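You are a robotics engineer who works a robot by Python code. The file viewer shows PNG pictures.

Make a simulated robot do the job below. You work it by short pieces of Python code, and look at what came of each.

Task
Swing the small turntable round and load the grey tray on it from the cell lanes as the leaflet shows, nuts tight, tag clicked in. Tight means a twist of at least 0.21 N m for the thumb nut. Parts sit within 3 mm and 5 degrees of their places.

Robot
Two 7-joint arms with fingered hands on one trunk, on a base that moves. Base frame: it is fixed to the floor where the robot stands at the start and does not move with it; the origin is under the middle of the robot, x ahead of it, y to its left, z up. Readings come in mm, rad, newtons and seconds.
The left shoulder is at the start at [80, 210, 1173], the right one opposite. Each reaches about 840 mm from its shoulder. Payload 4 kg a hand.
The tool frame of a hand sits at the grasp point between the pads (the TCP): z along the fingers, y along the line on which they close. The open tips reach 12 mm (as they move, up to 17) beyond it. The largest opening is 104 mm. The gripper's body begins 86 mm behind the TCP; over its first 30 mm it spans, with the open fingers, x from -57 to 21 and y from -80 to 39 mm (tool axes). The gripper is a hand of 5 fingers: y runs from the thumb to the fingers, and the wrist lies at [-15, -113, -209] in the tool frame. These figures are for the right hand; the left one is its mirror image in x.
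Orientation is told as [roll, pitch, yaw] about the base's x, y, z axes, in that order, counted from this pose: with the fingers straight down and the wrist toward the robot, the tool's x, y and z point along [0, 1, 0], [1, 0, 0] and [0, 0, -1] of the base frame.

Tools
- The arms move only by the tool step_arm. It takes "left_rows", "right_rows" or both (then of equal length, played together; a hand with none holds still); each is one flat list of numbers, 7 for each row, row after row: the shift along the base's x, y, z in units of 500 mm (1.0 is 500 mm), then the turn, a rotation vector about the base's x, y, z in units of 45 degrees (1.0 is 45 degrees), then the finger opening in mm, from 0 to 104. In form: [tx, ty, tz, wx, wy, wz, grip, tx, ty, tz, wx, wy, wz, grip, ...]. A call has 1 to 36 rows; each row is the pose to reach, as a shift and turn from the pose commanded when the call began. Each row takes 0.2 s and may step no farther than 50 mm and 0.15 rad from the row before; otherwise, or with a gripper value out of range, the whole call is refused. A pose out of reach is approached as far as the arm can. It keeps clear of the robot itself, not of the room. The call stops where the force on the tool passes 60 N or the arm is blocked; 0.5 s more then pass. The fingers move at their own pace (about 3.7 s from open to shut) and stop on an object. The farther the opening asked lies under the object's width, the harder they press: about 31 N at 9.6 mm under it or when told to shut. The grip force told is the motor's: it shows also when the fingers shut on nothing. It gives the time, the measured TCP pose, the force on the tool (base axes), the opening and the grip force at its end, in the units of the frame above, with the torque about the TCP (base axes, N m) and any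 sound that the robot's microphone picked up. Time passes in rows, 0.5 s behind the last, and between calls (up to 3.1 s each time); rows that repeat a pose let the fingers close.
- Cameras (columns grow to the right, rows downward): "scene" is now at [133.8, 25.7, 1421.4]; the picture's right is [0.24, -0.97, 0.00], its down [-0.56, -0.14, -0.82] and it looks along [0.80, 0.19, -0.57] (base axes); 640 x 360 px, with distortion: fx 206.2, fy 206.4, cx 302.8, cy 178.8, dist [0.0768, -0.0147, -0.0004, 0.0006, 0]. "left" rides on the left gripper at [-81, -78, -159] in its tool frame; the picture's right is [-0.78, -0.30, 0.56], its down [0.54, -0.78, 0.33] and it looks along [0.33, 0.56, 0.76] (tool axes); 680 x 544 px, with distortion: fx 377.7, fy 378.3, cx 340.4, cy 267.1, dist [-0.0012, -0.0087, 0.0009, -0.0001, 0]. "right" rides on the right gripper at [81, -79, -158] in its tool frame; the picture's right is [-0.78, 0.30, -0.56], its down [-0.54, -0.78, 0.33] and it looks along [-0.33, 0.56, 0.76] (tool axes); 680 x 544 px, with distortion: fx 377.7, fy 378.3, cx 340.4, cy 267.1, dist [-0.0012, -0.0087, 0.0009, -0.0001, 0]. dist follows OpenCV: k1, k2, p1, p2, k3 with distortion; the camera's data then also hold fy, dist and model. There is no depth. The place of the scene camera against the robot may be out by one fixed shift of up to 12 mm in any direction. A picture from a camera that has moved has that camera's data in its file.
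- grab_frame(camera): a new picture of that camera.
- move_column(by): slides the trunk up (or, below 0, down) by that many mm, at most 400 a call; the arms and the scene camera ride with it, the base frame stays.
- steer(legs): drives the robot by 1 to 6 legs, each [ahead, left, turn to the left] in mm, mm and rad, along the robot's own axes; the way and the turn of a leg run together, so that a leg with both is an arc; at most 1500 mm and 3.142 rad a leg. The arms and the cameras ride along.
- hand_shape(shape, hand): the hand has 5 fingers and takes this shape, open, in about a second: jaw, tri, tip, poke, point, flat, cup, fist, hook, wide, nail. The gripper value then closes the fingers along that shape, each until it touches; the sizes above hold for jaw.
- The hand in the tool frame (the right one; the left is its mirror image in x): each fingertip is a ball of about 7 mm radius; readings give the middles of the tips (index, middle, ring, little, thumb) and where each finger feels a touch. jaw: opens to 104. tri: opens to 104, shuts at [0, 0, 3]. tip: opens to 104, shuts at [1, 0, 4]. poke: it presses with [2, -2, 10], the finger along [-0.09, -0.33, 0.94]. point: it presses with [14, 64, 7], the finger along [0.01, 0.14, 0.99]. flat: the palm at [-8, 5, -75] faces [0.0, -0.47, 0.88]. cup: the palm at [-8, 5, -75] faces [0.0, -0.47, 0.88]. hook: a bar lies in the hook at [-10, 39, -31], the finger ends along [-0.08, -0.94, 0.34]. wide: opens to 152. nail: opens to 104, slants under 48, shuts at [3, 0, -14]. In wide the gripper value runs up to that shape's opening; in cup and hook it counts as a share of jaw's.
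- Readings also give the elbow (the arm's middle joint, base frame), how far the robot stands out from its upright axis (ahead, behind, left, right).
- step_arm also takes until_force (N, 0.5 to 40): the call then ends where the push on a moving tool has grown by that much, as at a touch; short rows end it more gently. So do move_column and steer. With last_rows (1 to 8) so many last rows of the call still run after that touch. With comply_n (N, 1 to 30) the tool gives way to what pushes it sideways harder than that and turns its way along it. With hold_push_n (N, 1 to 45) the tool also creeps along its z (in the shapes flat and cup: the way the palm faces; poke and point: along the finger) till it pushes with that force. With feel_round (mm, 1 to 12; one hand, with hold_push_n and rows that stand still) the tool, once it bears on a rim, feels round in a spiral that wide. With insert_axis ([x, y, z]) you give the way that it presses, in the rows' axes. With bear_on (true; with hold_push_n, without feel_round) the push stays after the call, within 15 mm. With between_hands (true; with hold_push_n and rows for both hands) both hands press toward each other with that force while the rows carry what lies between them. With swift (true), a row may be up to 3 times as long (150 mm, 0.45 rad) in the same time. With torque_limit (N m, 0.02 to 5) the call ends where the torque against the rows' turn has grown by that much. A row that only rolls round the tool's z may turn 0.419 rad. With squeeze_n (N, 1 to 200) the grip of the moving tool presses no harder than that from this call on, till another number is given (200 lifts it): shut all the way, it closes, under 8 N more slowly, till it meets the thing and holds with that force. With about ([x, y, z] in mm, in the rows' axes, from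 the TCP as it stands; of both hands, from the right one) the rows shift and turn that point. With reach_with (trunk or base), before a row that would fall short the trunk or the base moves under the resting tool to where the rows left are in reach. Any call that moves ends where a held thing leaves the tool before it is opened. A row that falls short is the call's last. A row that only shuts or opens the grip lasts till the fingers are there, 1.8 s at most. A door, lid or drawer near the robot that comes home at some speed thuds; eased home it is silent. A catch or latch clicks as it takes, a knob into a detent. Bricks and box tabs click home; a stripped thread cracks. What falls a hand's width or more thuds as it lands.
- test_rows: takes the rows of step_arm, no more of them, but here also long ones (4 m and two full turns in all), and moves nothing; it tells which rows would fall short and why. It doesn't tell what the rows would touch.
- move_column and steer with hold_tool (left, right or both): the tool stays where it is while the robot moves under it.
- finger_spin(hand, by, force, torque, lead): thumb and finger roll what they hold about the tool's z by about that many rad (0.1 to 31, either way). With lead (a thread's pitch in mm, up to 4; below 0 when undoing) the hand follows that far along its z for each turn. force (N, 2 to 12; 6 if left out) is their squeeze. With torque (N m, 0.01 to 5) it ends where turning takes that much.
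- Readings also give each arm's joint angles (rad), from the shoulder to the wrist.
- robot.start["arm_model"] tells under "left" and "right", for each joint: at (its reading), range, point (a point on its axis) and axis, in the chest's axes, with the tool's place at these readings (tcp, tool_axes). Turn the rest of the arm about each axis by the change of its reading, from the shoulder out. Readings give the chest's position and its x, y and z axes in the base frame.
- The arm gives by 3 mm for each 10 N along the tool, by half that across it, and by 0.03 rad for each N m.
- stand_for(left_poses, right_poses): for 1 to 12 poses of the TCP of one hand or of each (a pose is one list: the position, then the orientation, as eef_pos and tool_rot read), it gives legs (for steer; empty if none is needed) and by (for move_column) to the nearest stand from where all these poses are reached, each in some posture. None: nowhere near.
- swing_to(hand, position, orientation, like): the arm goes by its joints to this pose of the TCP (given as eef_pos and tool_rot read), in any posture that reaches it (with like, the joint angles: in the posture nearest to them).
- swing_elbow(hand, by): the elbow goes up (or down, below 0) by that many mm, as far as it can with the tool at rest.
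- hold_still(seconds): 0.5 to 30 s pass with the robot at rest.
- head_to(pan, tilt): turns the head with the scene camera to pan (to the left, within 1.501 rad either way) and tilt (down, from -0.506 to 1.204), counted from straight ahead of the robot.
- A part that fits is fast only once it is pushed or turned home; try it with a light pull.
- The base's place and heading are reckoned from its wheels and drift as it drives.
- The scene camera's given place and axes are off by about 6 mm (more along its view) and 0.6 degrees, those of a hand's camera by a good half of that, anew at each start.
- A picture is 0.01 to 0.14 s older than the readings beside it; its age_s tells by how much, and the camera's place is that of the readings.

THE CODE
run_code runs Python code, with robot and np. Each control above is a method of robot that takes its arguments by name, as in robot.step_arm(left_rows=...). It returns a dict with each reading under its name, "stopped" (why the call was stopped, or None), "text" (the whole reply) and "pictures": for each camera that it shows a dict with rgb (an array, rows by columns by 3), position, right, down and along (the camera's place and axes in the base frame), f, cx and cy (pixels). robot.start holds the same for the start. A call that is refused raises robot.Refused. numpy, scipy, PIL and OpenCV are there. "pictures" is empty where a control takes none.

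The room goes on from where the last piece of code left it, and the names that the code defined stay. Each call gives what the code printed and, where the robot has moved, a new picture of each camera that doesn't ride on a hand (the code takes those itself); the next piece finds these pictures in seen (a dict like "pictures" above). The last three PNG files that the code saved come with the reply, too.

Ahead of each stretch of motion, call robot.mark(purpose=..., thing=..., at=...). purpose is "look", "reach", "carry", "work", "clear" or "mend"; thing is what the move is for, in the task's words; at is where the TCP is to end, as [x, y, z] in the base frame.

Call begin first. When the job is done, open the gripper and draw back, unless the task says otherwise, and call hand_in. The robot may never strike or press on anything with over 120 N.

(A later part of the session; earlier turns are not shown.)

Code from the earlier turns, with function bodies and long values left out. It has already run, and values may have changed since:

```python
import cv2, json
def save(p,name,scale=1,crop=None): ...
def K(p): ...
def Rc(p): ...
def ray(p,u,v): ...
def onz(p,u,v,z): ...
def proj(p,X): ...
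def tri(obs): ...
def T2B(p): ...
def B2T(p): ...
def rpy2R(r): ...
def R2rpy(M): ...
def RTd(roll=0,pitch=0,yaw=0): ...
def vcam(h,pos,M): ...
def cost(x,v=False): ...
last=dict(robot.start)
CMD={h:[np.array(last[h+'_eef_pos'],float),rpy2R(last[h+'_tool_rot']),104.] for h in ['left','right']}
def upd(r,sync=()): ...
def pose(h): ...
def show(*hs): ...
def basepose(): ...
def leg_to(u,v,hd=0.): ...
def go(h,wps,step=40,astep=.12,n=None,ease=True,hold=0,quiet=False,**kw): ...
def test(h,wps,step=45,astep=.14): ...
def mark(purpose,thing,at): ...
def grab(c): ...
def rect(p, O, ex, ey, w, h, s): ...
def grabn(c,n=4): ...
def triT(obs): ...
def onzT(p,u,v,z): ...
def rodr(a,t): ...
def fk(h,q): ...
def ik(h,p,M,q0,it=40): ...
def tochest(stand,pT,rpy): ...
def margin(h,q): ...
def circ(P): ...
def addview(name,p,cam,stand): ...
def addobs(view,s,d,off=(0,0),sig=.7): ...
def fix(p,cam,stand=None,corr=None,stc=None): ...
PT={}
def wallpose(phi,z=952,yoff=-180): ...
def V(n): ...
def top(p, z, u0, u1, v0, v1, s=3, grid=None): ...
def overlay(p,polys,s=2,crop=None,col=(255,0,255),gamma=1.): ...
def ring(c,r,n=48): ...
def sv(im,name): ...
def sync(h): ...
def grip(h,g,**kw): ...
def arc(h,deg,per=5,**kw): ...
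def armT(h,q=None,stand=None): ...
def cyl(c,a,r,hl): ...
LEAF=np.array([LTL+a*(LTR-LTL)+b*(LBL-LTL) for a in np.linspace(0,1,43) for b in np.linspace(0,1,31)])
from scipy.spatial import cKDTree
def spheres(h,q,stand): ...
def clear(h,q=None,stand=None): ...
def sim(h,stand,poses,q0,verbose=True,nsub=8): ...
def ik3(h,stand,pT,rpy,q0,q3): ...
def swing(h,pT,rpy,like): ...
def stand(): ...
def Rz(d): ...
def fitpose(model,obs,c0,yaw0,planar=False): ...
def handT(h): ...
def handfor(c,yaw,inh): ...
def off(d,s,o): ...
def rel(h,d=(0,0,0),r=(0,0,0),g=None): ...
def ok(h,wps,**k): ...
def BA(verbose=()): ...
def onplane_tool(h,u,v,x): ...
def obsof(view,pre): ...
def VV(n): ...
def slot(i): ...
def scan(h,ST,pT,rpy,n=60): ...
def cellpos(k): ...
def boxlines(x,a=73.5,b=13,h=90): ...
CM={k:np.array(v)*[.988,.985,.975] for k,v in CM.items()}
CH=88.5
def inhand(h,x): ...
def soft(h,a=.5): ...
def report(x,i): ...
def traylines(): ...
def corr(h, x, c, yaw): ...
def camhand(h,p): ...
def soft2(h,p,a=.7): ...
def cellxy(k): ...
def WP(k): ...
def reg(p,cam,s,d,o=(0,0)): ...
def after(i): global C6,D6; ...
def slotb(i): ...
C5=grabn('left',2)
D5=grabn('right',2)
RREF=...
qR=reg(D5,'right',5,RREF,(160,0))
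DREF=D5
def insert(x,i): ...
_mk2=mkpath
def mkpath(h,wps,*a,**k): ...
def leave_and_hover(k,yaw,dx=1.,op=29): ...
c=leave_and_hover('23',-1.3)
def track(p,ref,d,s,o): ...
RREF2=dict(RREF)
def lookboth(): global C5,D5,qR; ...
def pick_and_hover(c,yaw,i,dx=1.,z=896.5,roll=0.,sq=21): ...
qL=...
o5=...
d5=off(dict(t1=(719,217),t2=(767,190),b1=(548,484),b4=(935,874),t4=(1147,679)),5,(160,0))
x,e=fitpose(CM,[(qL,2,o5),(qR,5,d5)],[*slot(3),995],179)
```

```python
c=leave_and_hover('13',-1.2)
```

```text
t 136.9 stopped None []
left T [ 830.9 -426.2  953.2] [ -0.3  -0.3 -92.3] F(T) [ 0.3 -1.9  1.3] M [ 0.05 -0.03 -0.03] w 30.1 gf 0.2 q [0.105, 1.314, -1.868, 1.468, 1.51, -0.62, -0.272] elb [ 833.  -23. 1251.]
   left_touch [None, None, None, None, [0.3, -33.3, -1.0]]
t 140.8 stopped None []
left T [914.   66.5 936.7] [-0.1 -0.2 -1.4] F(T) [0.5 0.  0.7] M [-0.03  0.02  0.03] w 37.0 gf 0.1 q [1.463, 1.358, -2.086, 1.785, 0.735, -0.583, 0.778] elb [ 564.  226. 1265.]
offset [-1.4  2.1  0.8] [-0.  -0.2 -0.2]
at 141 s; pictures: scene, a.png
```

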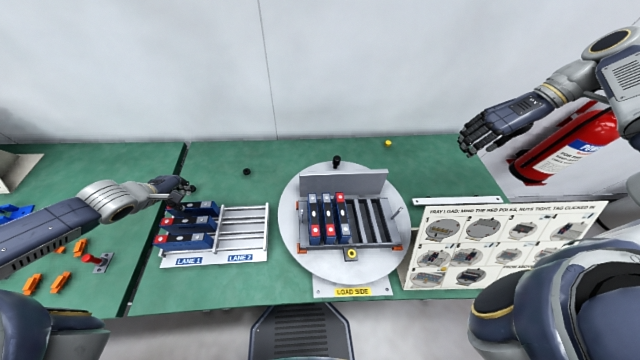

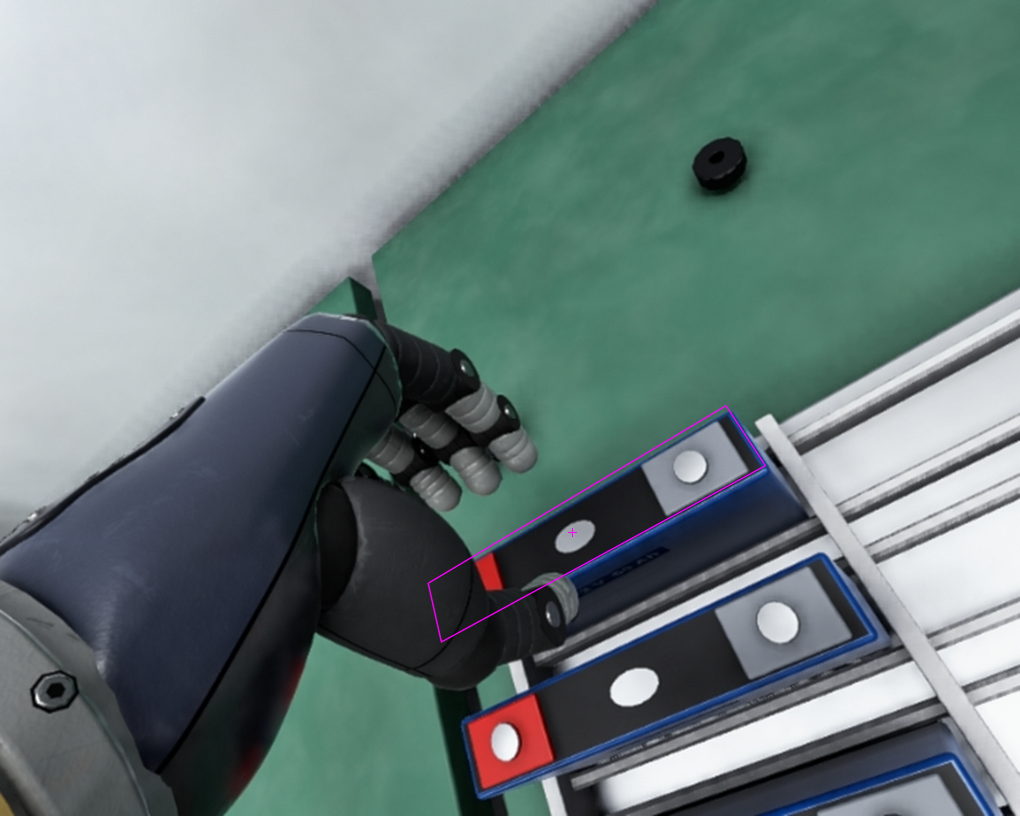

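```python
pick_and_hover(c+[-1,0],-1.2,4,dx=0)
```

```text
t 141.9 stopped None []
left T [913.8  63.8 896.7] [ 0.  -0.1 -1. ] F(T) [-0.5 -0.5  0.2] M [ 0.   -0.02  0.  ] w 37.0 gf 0.1 q [1.461, 1.236, -2.117, 1.7, 0.625, -0.564, 0.784] elb [ 560.  217. 1231.]
t 143.3 stopped None []
left T [913.7  63.6 897.2] [ 0.  -0.1 -1.1] F(T) [ 0.2 -0.4  0.4] M [ 0.03 -0.03 -0.13] w 21.3 gf 20.7 q [1.461, 1.237, -2.117, 1.702, 0.625, -0.562, 0.782] elb [ 561.  219. 1231.]
   left_touch [[-6.0, 12.5, 3.6], [11.0, 12.6, 3.8], [27.6, 12.9, 1.6], None, [0.4, -13.8, 2.5]]
t 148.7 stopped None []
left T [ 828.8 -472.   992.6] [  0.3  -1.3 -91.4] F(T) [-0.5 -0.6 -9.1] M [0.03 0.01 0.  ] w 18.9 gf 20.6 q [-0.028, 1.419, -1.826, 1.424, 1.545, -0.634, -0.154] elb [ 841.  -63. 1279.]
   left_touch [[-5.6, 13.1, 3.6], [11.4, 12.9, 4.0], [27.0, 12.3, 1.1], None, [-0.3, -13.3, 2.3]]
['stL', 'nut1', 'nut2', 'r1a', 'r1b', 'r1c', 'r1d', 'scR', 'hL', 'bFL', 'tag']
reg right [-1.   0.  -0.6 -1.9  0.5 -0.7] 0.49
at 149 s; pictures: scene, a.png, b.png
```

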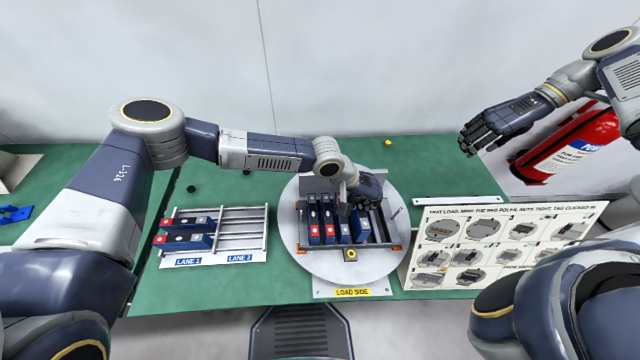

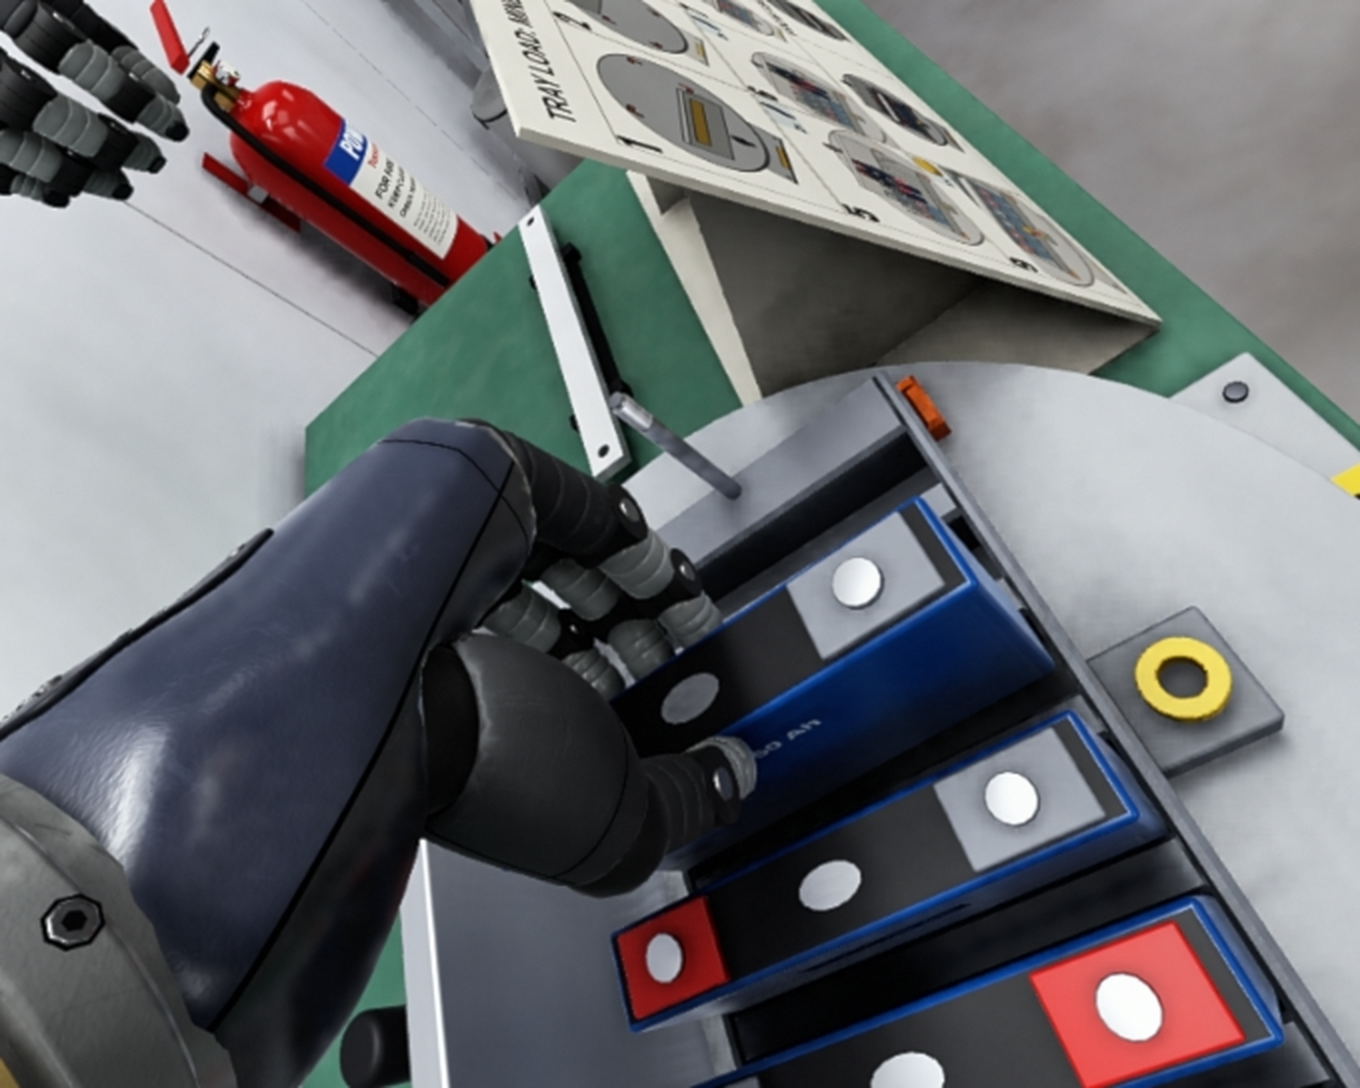

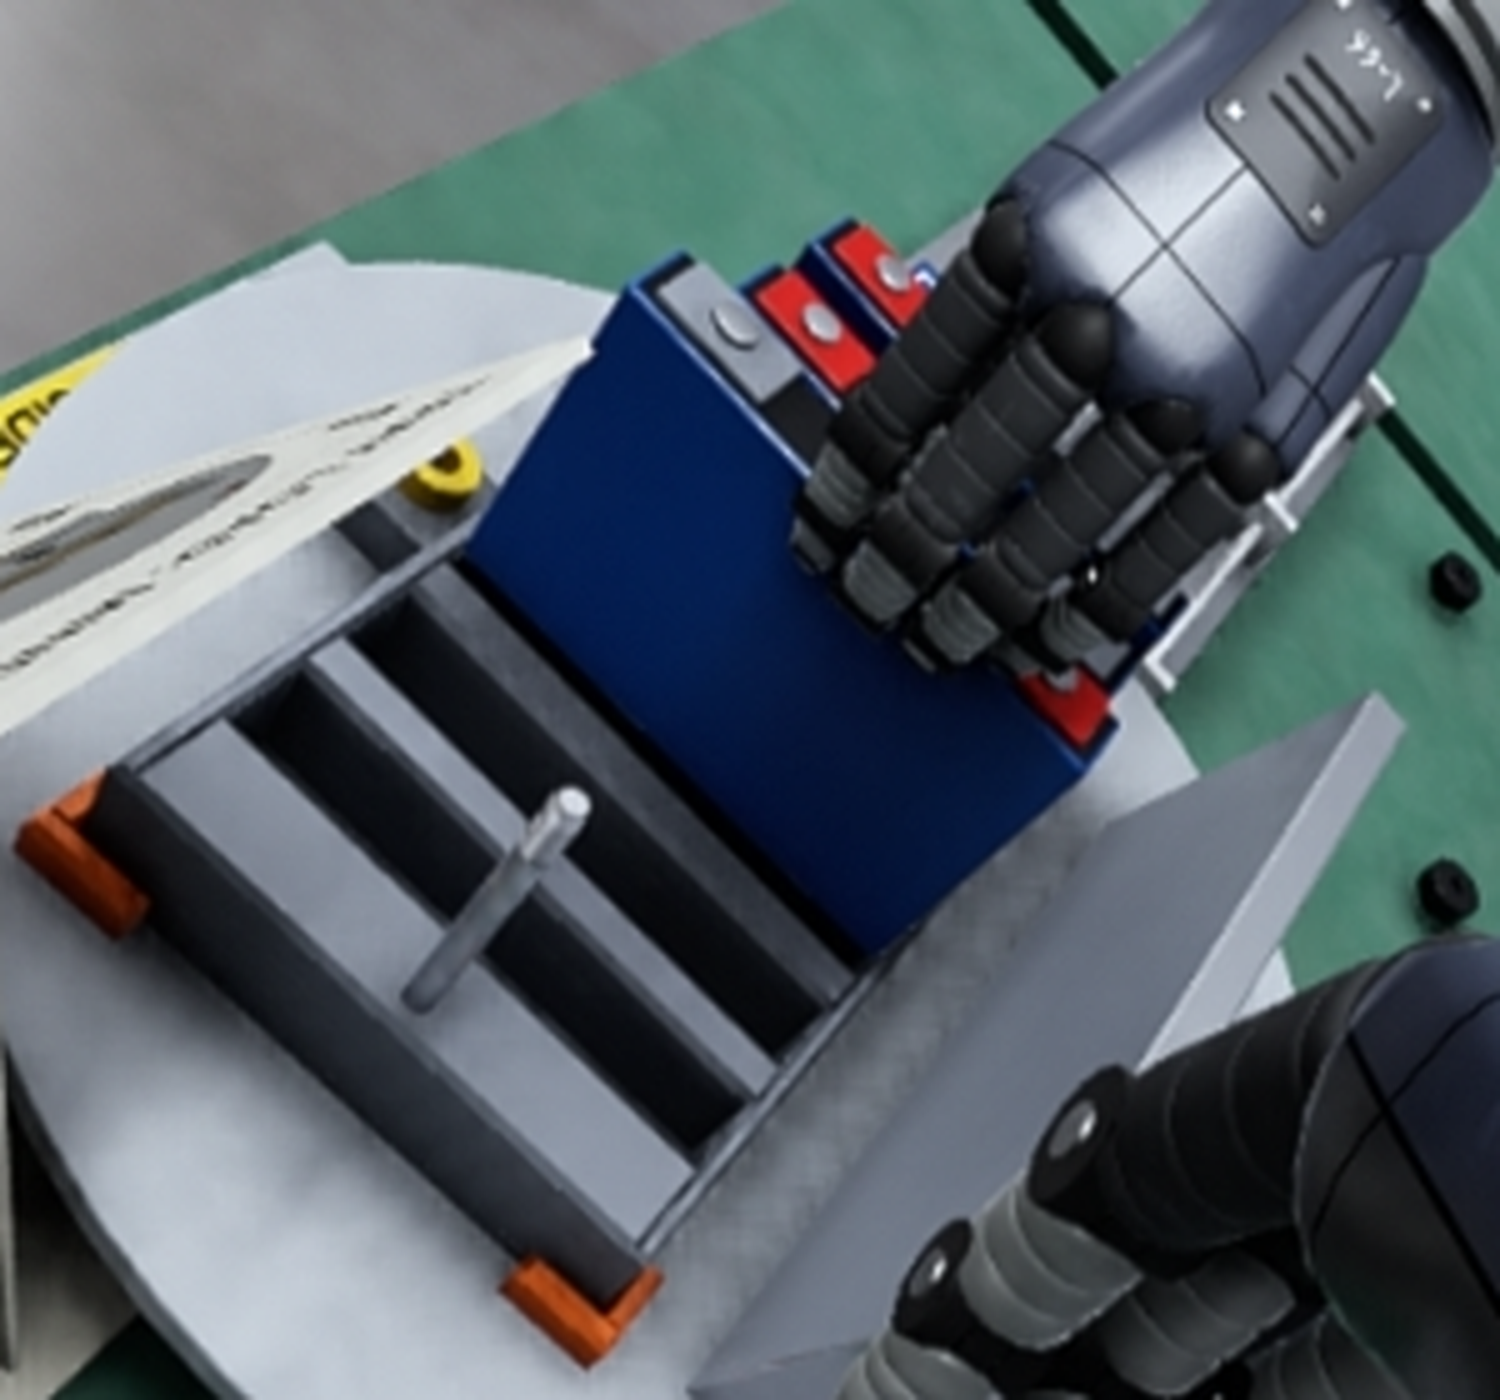

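```python
addview('E4',C5,'left',3);addobs('E4',2,dict(TstL=(618,400),Tsock=(1182,676),TtrBL=(880,370),Tr1a=(942,484),Tr1b=(959,508),scR=(1235,391),hL=(603,451),hR=(531,221),lfTL=(518,131),lfBL=(1163,320)),sig=.5)
qL=reg(C5,'left',2,dict(stL=(618,400),sock=(1182,676),trBL=(880,370),r1a=(942,484),r1b=(959,508),scR=(1235,391),hL=(603,451),hR=(531,221),lfTL=(518,131)))
o5=dict(v=(690,698),p=(858,581),q1=(788,586),q2=(900,512),q3=(944,586),q4=(824,659),t1=(918,497),t2=(975,578),b2=(1055,667))
d5=off(dict(t1=(628,286),t2=(685,252),b1=(459,554),b4=(872,958),t4=(1082,774),t3=(1120,726)),5,(160,0))
x,e=fitpose(CM,[(qL,2,o5),(qR,5,d5)],[*slot(4),995],179);print(e);report(x,4)
assert e<1.8 and np.abs(x[:2]-slot(4)).max()<5
def slotb(i): return slot(i)+[-1.0,-.3]
r=insert(x,4);after(4)
```

```text
reg left [-0.  -0.8 -2.3 -1.5 -0.1  0.7] 0.8
0.9676507635049413
top-slot [ 0.3 -2. ] bottom-slot [ 0.1 -2.9] zb 906.9 ang [ 0.5 -0.1  1.3]
t 151.8 stopped None []
left T [ 828.  -472.9  951.7] [  0.2  -0.7 -92.6] F(T) [-0.5 -0.2 -1.6] M [0.07 0.01 0.  ] w 19.3 gf 20.7 q [-0.052, 1.33, -1.862, 1.347, 1.536, -0.59, -0.236] elb [ 839.  -70. 1255.]
   left_touch [[-6.3, 13.0, 3.9], [10.5, 12.6, 3.5], [26.2, 12.1, 1.1], None, [-0.2, -14.6, 2.4]]
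at 152 s; pictures: scene, a.png, b.png
```

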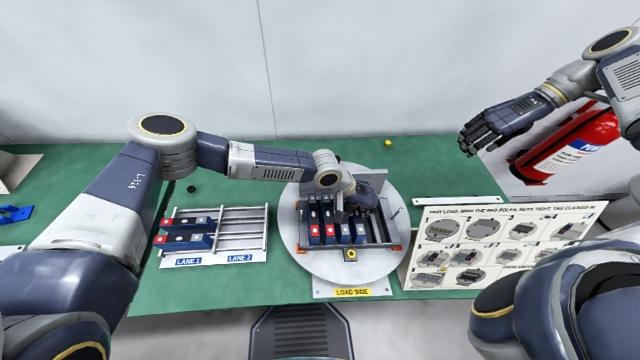

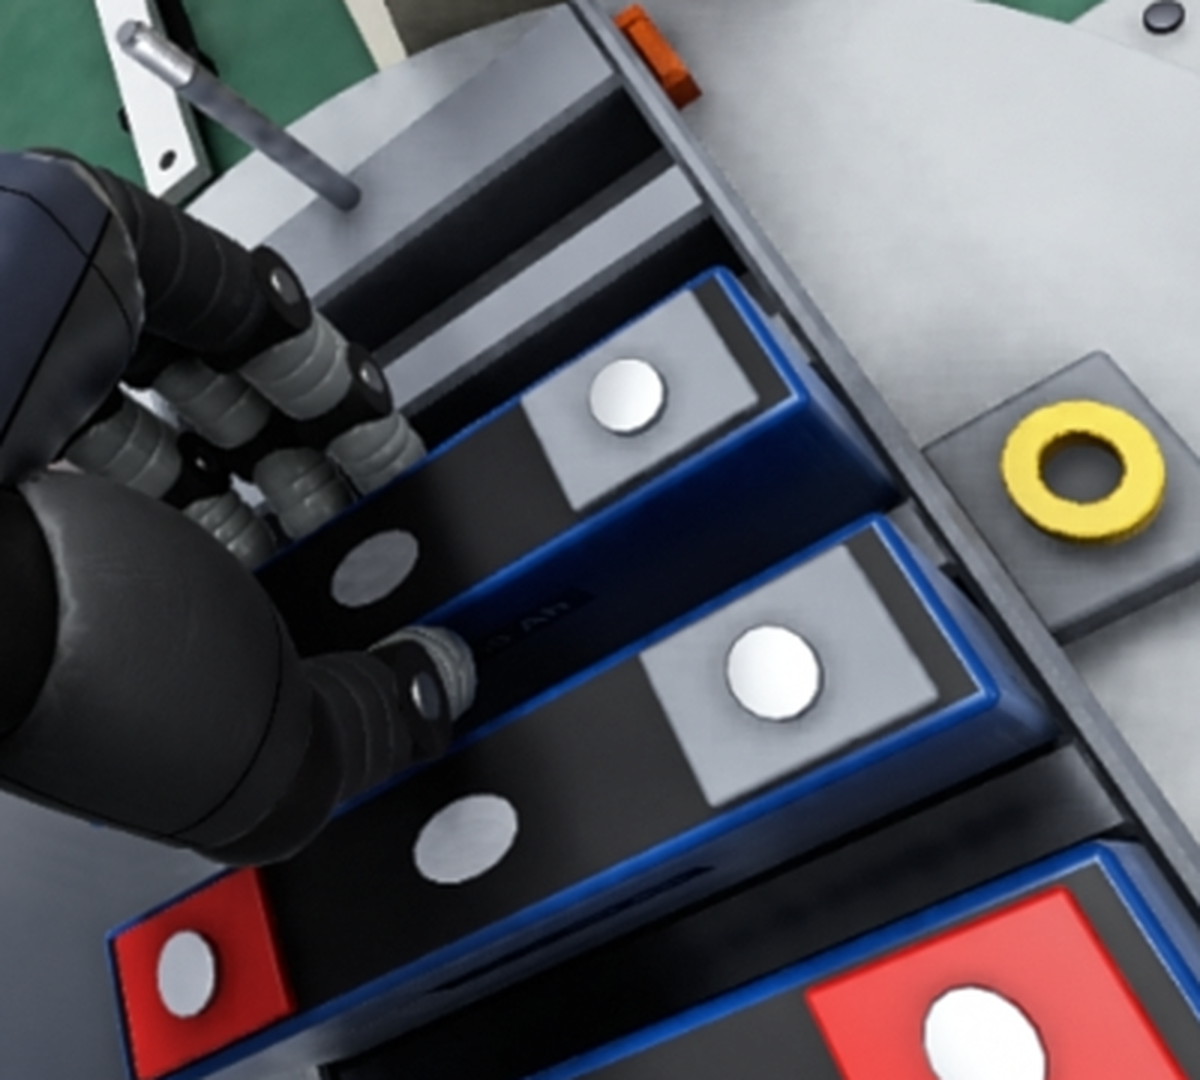

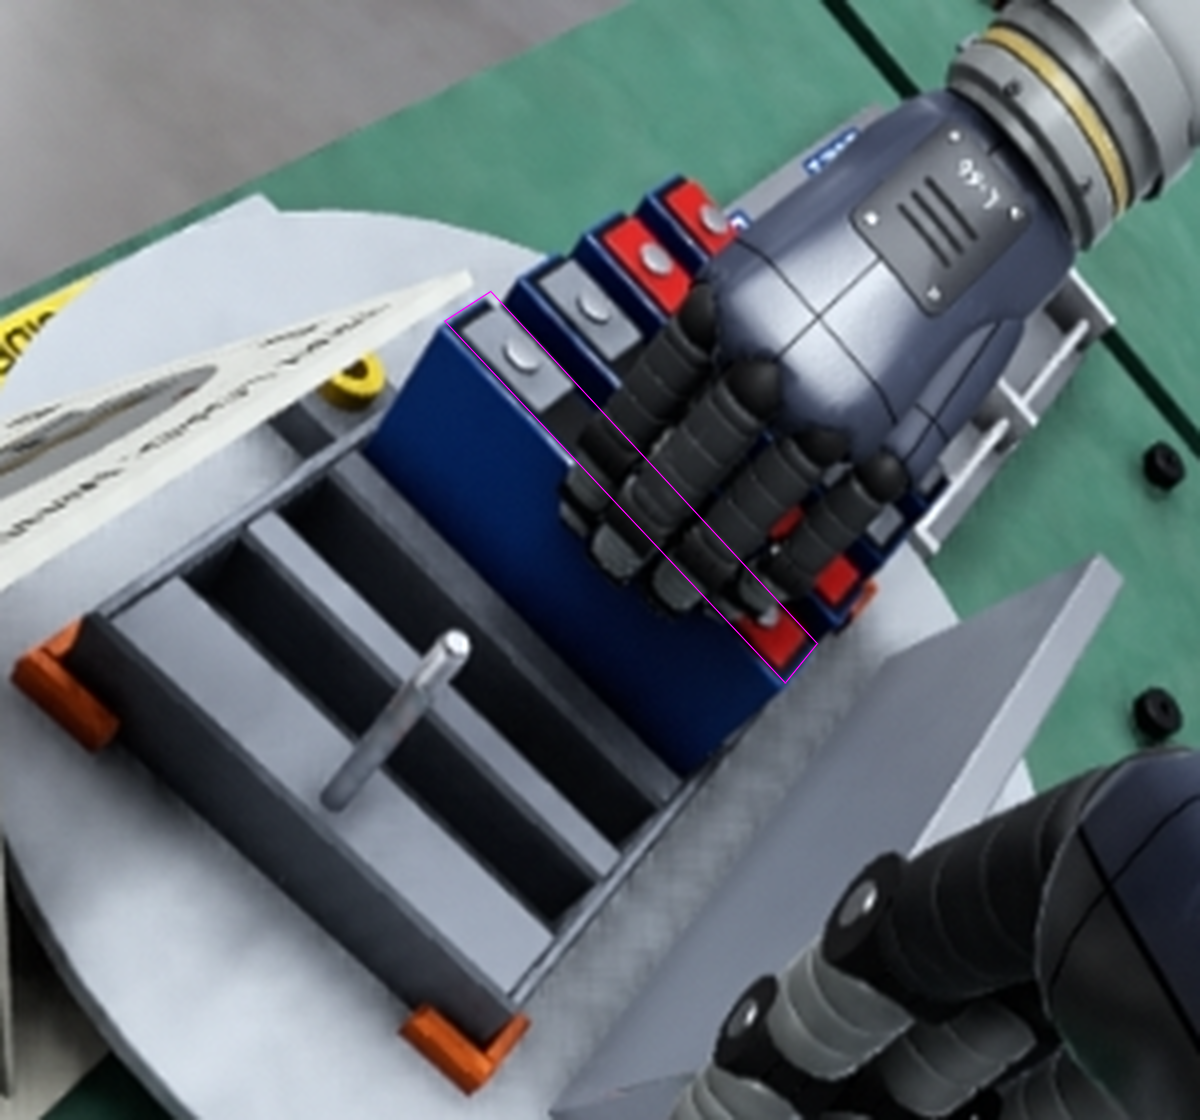

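```python
c=leave_and_hover('11',-181.2)
```

```text
t 153.8 stopped None []
left T [ 829.1 -471.8  953.6] [  0.2  -0.7 -92.6] F(T) [-0.4 -1.7  1.2] M [ 0.03 -0.02  0.  ] w 28.5 gf 0.0 q [-0.052, 1.33, -1.859, 1.347, 1.538, -0.593, -0.239] elb [ 839.  -70. 1255.]
   left_touch [None, None, None, None, [0.7, -32.0, -1.5]]
t 158.4 stopped None []
left T [805.5  66.9 936.3] [  0.1   0.3 179. ] F(T) [ 0.6 -0.1 -0.7] M [-0.02 -0.02 -0.02] w 38.0 gf 0.0 q [1.038, 1.377, -1.991, 1.428, 1.693, -1.716, -2.724] elb [ 685.  195. 1274.]
offset [ 0.4 -0.8  1. ] [-0.  -0.3  0.2]
at 158 s; pictures: scene, a.png
```

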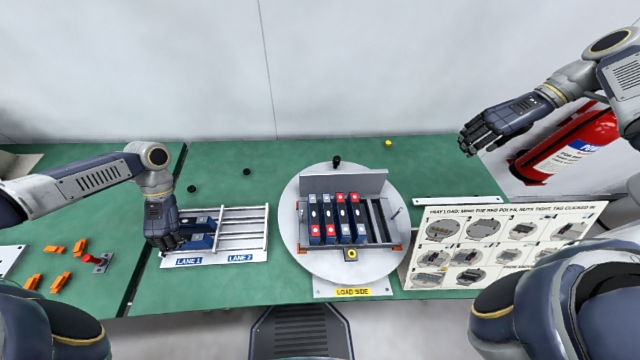

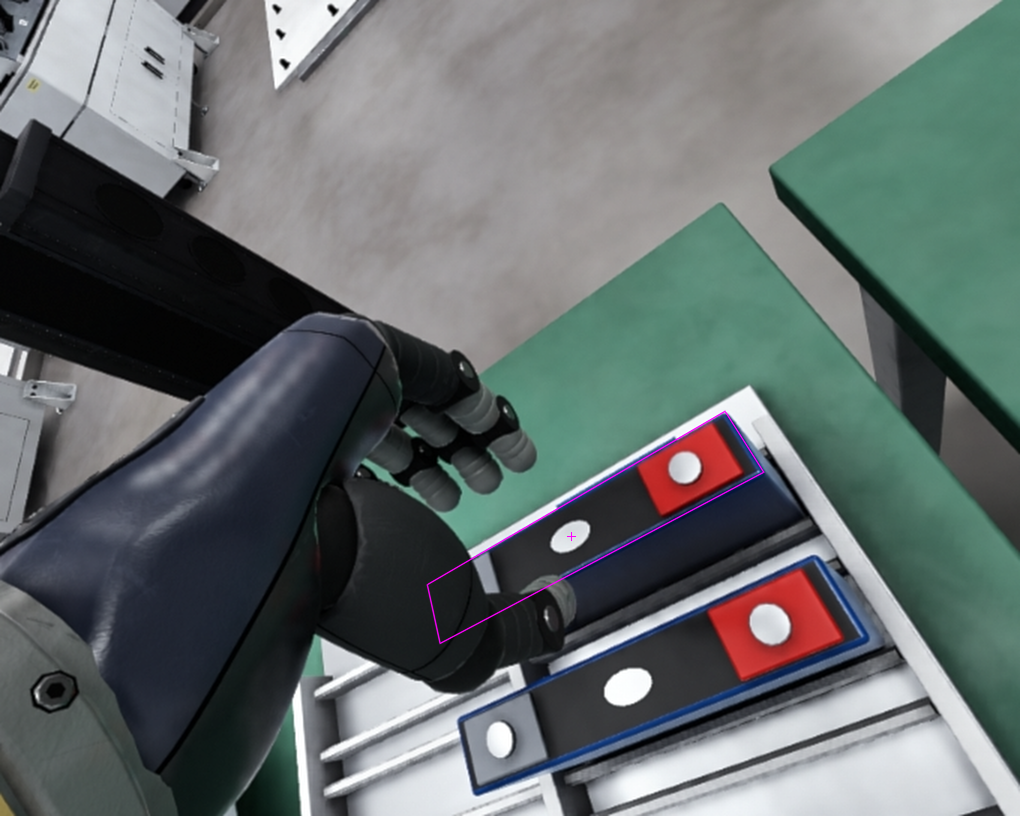

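```python
LEAF=LEAF+[-.5,-2.3,-1];LT=cKDTree(LEAF)
pick_and_hover(c,-181.2,5,dx=1.5);print(clear('left'))
```

```text
t 159.5 stopped None []
left T [806.1  67.3 895.9] [  0.1   0.  178.8] F(T) [-0.  -0.4 -0.6] M [-0.02  0.02 -0.01] w 38.0 gf 0.1 q [1.0, 1.306, -2.049, 1.339, 1.653, -1.649, -2.763] elb [ 688.  184. 1248.]
t 161.0 stopped None []
left T [804.5  67.6 896.3] [  0.   -0.2 178.6] F(T) [-2.  -1.3  0.8] M [ 0.01  0.03 -0.05] w 20.0 gf 20.5 q [1.002, 1.307, -2.049, 1.34, 1.653, -1.651, -2.765] elb [ 689.  185. 1248.]
   left_touch [[-6.3, 13.6, 4.7], [11.0, 13.4, 4.0], [26.9, 12.7, 0.1], None, [-0.6, -14.3, 2.4]]
t 166.9 stopped None []
left T [ 827.8 -517.2  992.3] [ -0.1  -1.3 -91.8] F(T) [-0.   0.6 -9.1] M [ 0.03 -0.05  0.04] w 19.6 gf 21.0 q [-0.244, 1.606, -2.073, 1.283, 1.934, -0.438, -0.25] elb [ 837. -127. 1340.]
   left_touch [[-5.9, 12.9, 4.2], [11.1, 12.1, 4.2], [26.5, 11.7, 0.0], None, [-0.3, -14.0, 3.1]]
['nut1', 'nut2', 'scR', 'hL', 'bFL', 'tag']
reg right [ 0.   0.3  0.7 -1.6  1.6  0.4] 0.25
(56, 'hand')
at 167 s; pictures: scene, a.png, b.png
```

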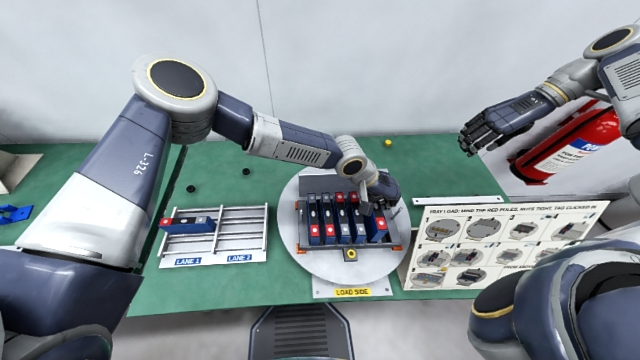

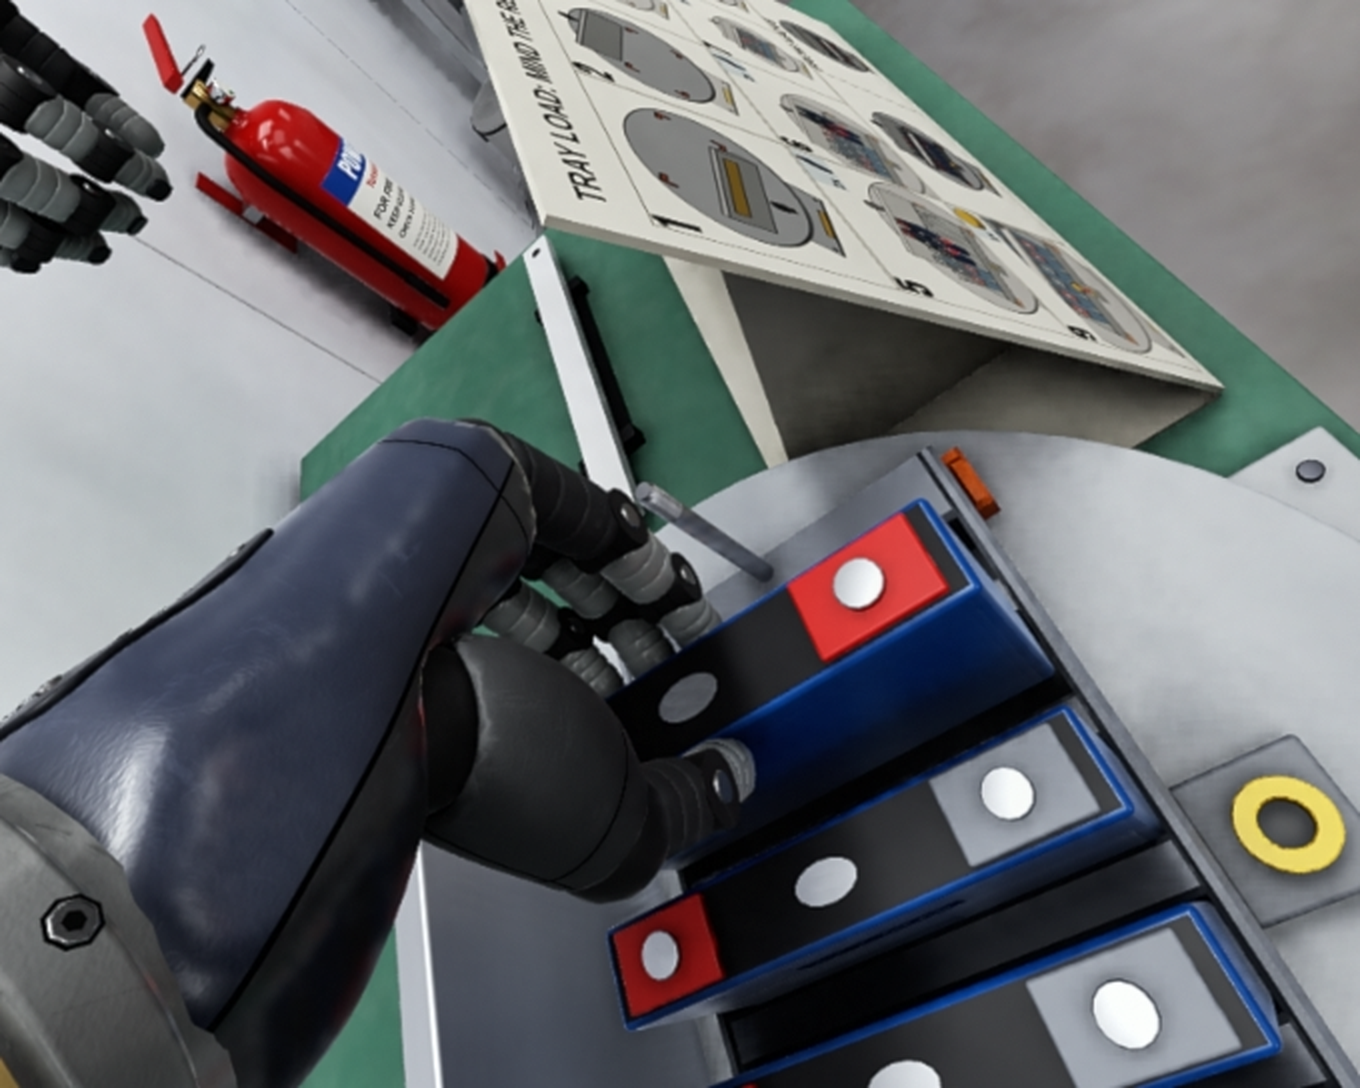

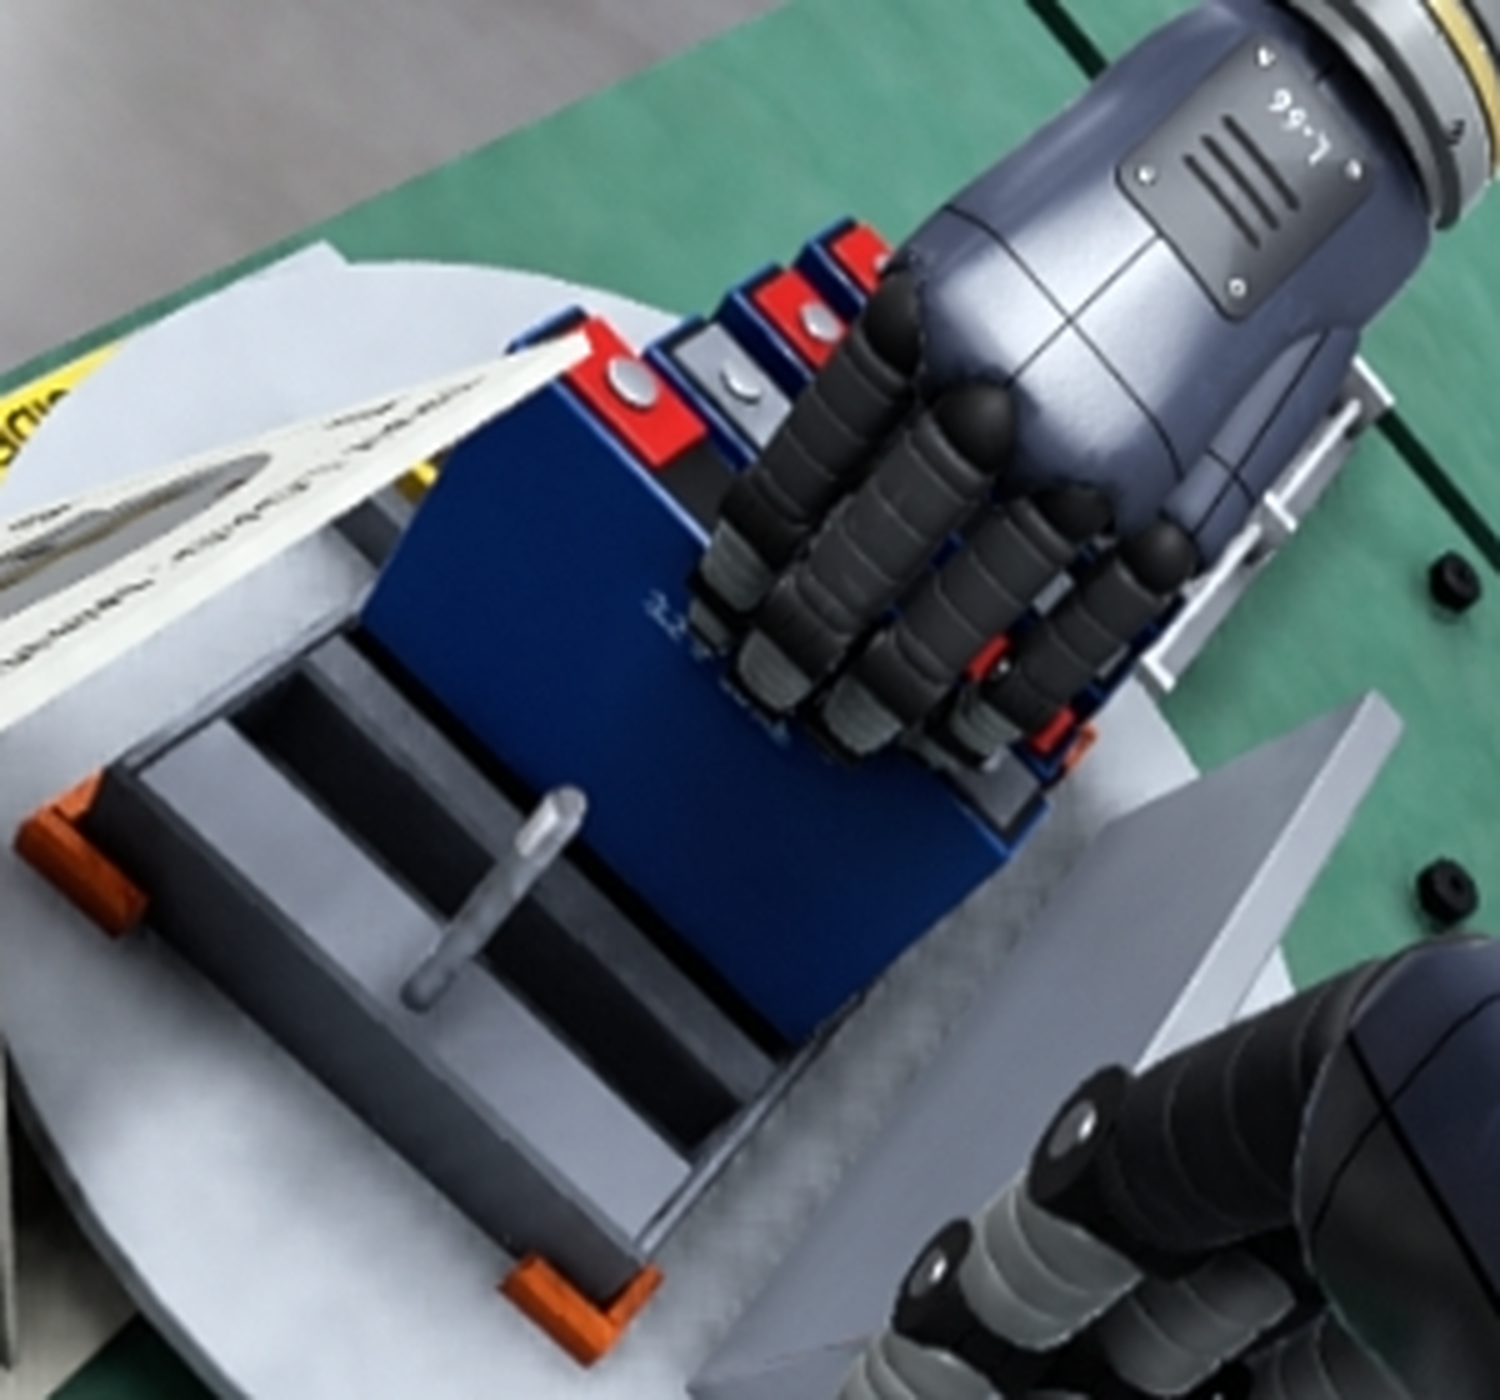

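```python
addview('E5',C5,'left',3);addobs('E5',2,dict(TstL=(644,490),Tsock=(1288,824),TtrBL=(928,444),scR=(1310,470),hR=(537,252),lfTL=(545,217),lfBL=(1225,387)),sig=.5)
qL=reg(C5,'left',2,dict(stL=(644,490),sock=(1288,824),trBL=(928,444),scR=(1310,470),hR=(537,252),lfTL=(545,217)))
o5=dict(v=(688,698),p=(859,582),q1=(788,586),q2=(903,513),q3=(949,590),q4=(825,663),t1=(922,498),t2=(980,582),b2=(1056,672))
d5=off(dict(t2=(579,307),b1=(354,623),b4=(795,1044),t4=(1005,862),t3=(1050,807),p=(633,381)),5,(160,0))
x,e=fitpose(CM,[(qL,2,o5),(qR,5,d5)],[*slot(5),995],179);print(e);report(x,5)
x1,e1=fitpose(CM,[(qL,2,dict(v=(826,881),p=(1009,792),g=(657,955),t1=(1072,707),t2=(1135,812),t3=(626,1029),t4=(606,934)))],[*slot(4),956],179,planar=.01);report(x1,4)
assert e<1.8 and np.abs(x[:2]-slot(5)).max()<5
r=insert(x,5);after(5)
```

```text
reg left [-0.6 -1.  -0.8 -0.8 -0.5 -0.7] 1.21
1.0143588343207104
top-slot [-0.9 -0.9] bottom-slot [-0.6 -2.3] zb 907.9 ang [0.9 0.2 0.4]
top-slot [-1.2  0.3] bottom-slot [-1.2  0.3] zb 870.9 ang [-0.  -0.  -0.3]
t 170.0 stopped None []
left T [ 827.4 -516.7  950.1] [ -0.3  -0.7 -91.8] F(T) [ 0.5 -0.7 -2.1] M [ 0.06  0.02 -0.02] w 19.9 gf 20.8 q [-0.276, 1.508, -2.101, 1.203, 1.92, -0.405, -0.295] elb [ 837. -139. 1310.]
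   left_touch [[-6.4, 12.8, 4.5], [10.9, 12.8, 4.1], [26.7, 12.6, -0.5], None, [0.6, -13.4, 3.1]]
at 170 s; pictures: scene, a.png, b.png
```

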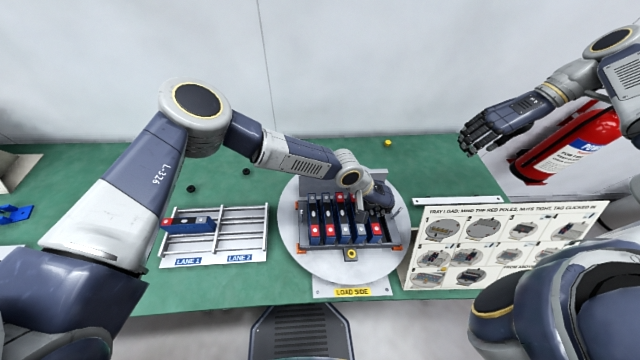

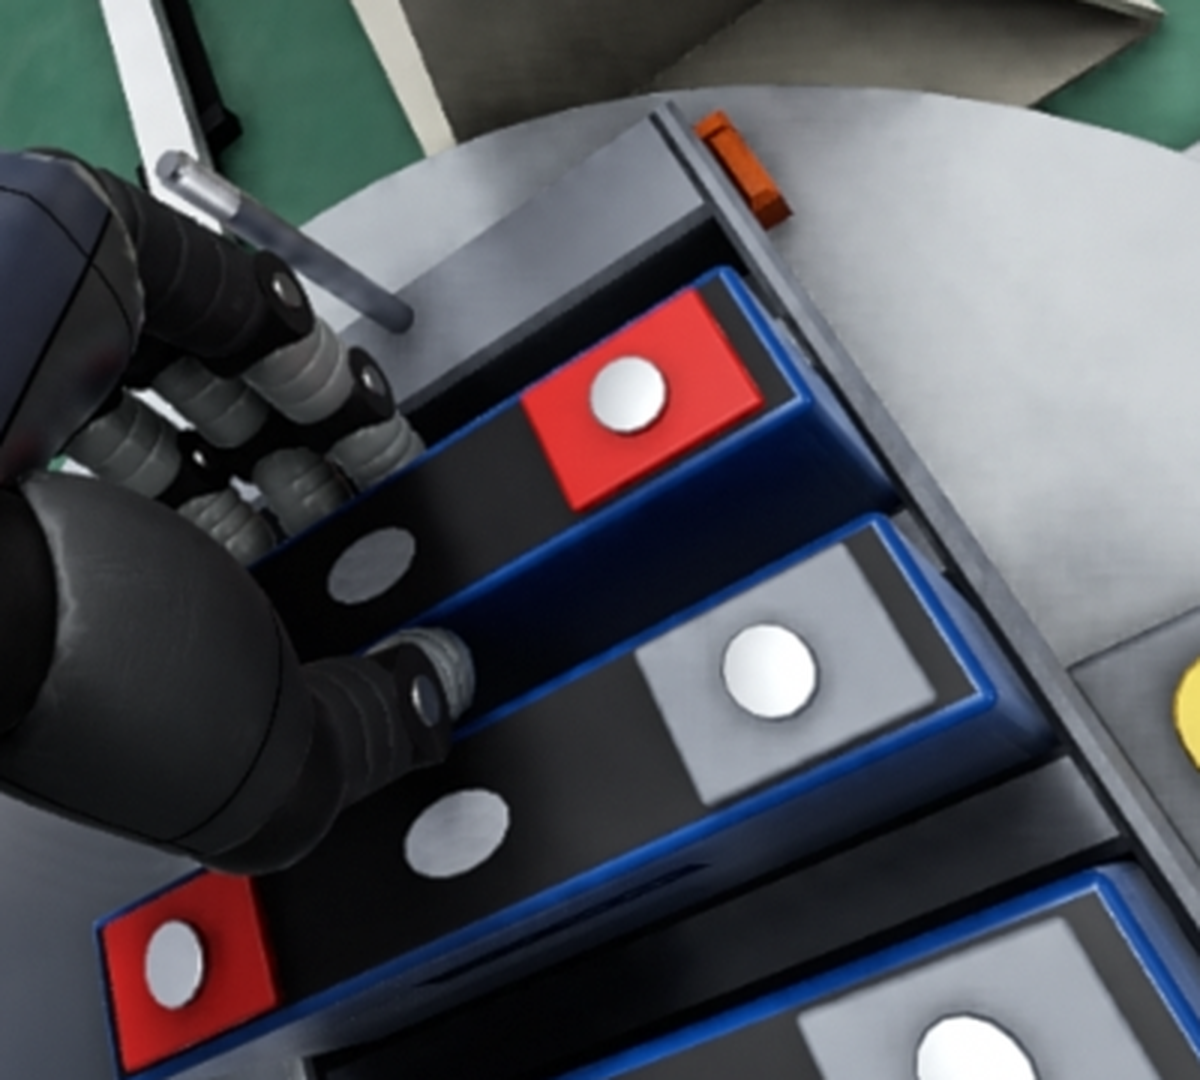

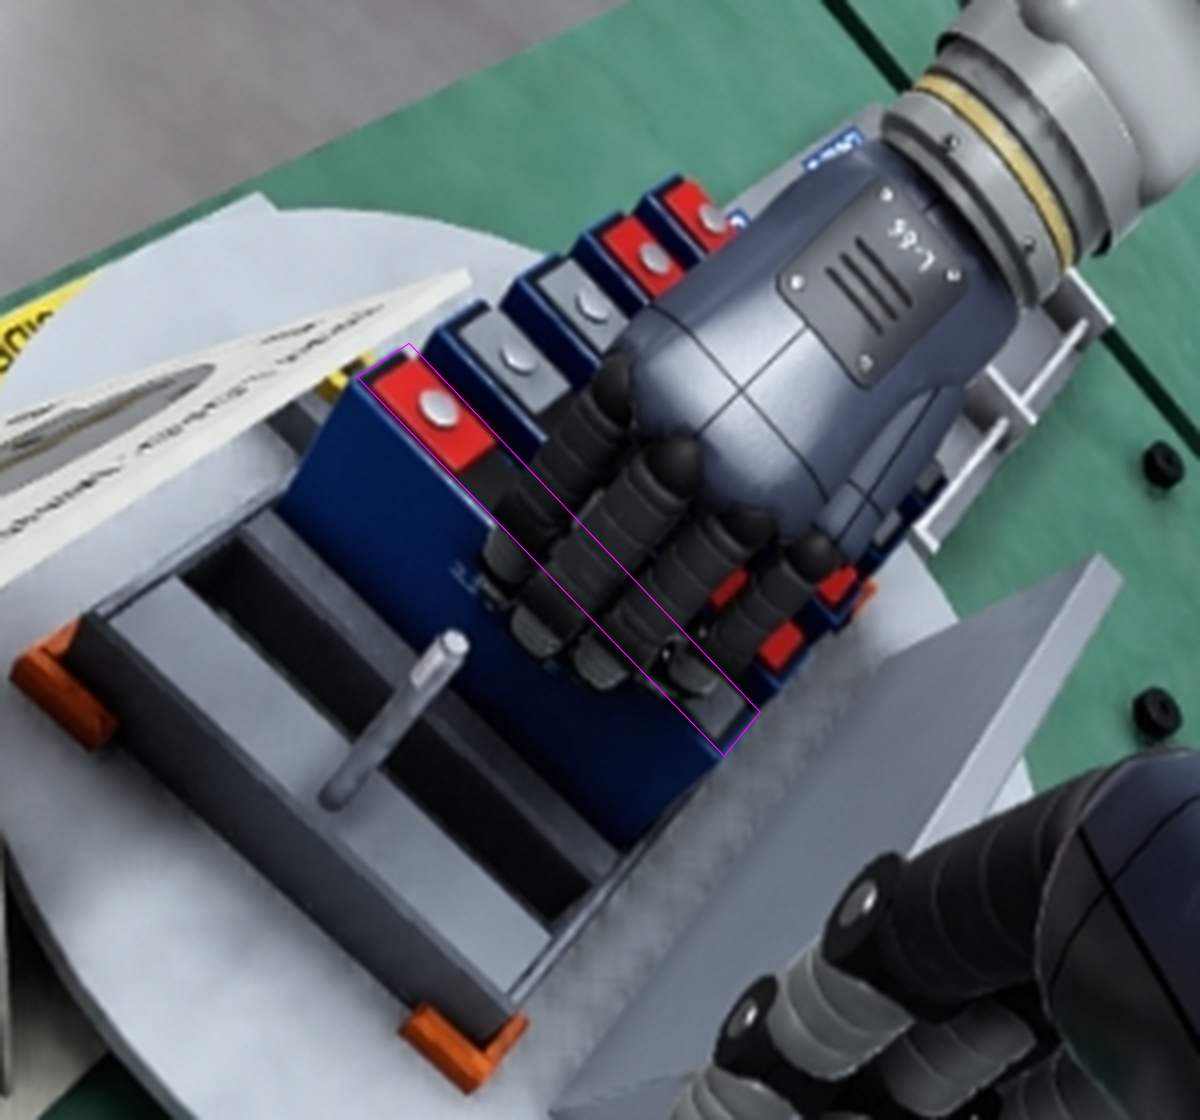

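```python
c=leave_and_hover('12',-181.1,dx=-17.5)
go('left',[((*c,895.5),(0,0,-181.1))],step=20)
grip('left',0,hold=1,squeeze_n=26)
assert sum(t is not None for t in last['left_touch'])>=4
C2=grabn('left',2)
mark('carry','cell',(*(slot(6)+[17,0]),950))
go('left',[((*c,918),None)],step=12)
C3=grabn('left',2);sv(np.hstack([overlay(C2,[],2.5,(220,200,600,480)),overlay(C3,[],2.5,(220,200,600,480))]),'b.png')
```

```text
t 172.2 stopped None []
left T [ 826.7 -516.7  951.1] [ -0.3  -0.7 -91.7] F(T) [ 0.5 -1.7  2. ] M [ 0.06 -0.01 -0.03] w 30.4 gf 0.0 q [-0.276, 1.506, -2.098, 1.203, 1.918, -0.41, -0.297] elb [ 837. -137. 1308.]
   left_touch [None, None, None, None, [-0.2, -34.3, -4.1]]
t 176.5 stopped None []
left T [860.1  49.4 933.4] [ -0.1   0.  178.7] F(T) [-1.2 -0.4  0.6] M [-0.01 -0.01 -0.04] w 35.9 gf 0.0 q [0.815, 1.438, -2.054, 1.204, 1.855, -1.676, -2.791] elb [ 740.  158. 1290.]
offset [ 0.3 -0.2 -1.5] [ 0.   0.  -0.1]
t 177.5 stopped None []
left T [861.1  48.9 894.9] [ -0.1   0.1 178.7] F(T) [-0.6  0.6 -0.5] M [-0.03  0.04 -0.01] w 35.9 gf 0.1 q [0.782, 1.36, -2.093, 1.119, 1.822, -1.621, -2.826] elb [ 744.  147. 1264.]
t 178.7 stopped None []
left T [859.6  49.  895.7] [ -0.1  -0.1 178.7] F(T) [ 0.1  0.2 -0.7] M [ 0.01 -0.03 -0.11] w 19.3 gf 26.2 q [0.782, 1.361, -2.091, 1.122, 1.822, -1.621, -2.824] elb [ 743.  149. 1264.]
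   left_touch [[-5.7, 12.6, 3.7], [12.0, 12.5, 4.6], [27.2, 13.8, 1.4], None, [0.4, -14.3, 3.5]]
t 179.8 stopped None []
left T [860.5  49.8 918. ] [  0.1  -0.2 178.8] F(T) [-0.4  1.6 -9.2] M [-0.03  0.04 -0.01] w 17.7 gf 26.4 q [0.808, 1.405, -2.061, 1.178, 1.833, -1.658, -2.8] elb [ 739.  155. 1279.]
   left_touch [[-5.5, 12.9, 3.9], [10.9, 12.0, 4.1], [26.7, 11.0, 0.0], None, [-0.7, -14.2, 3.4]]
at 180 s; pictures: scene, a.png, b.png
```

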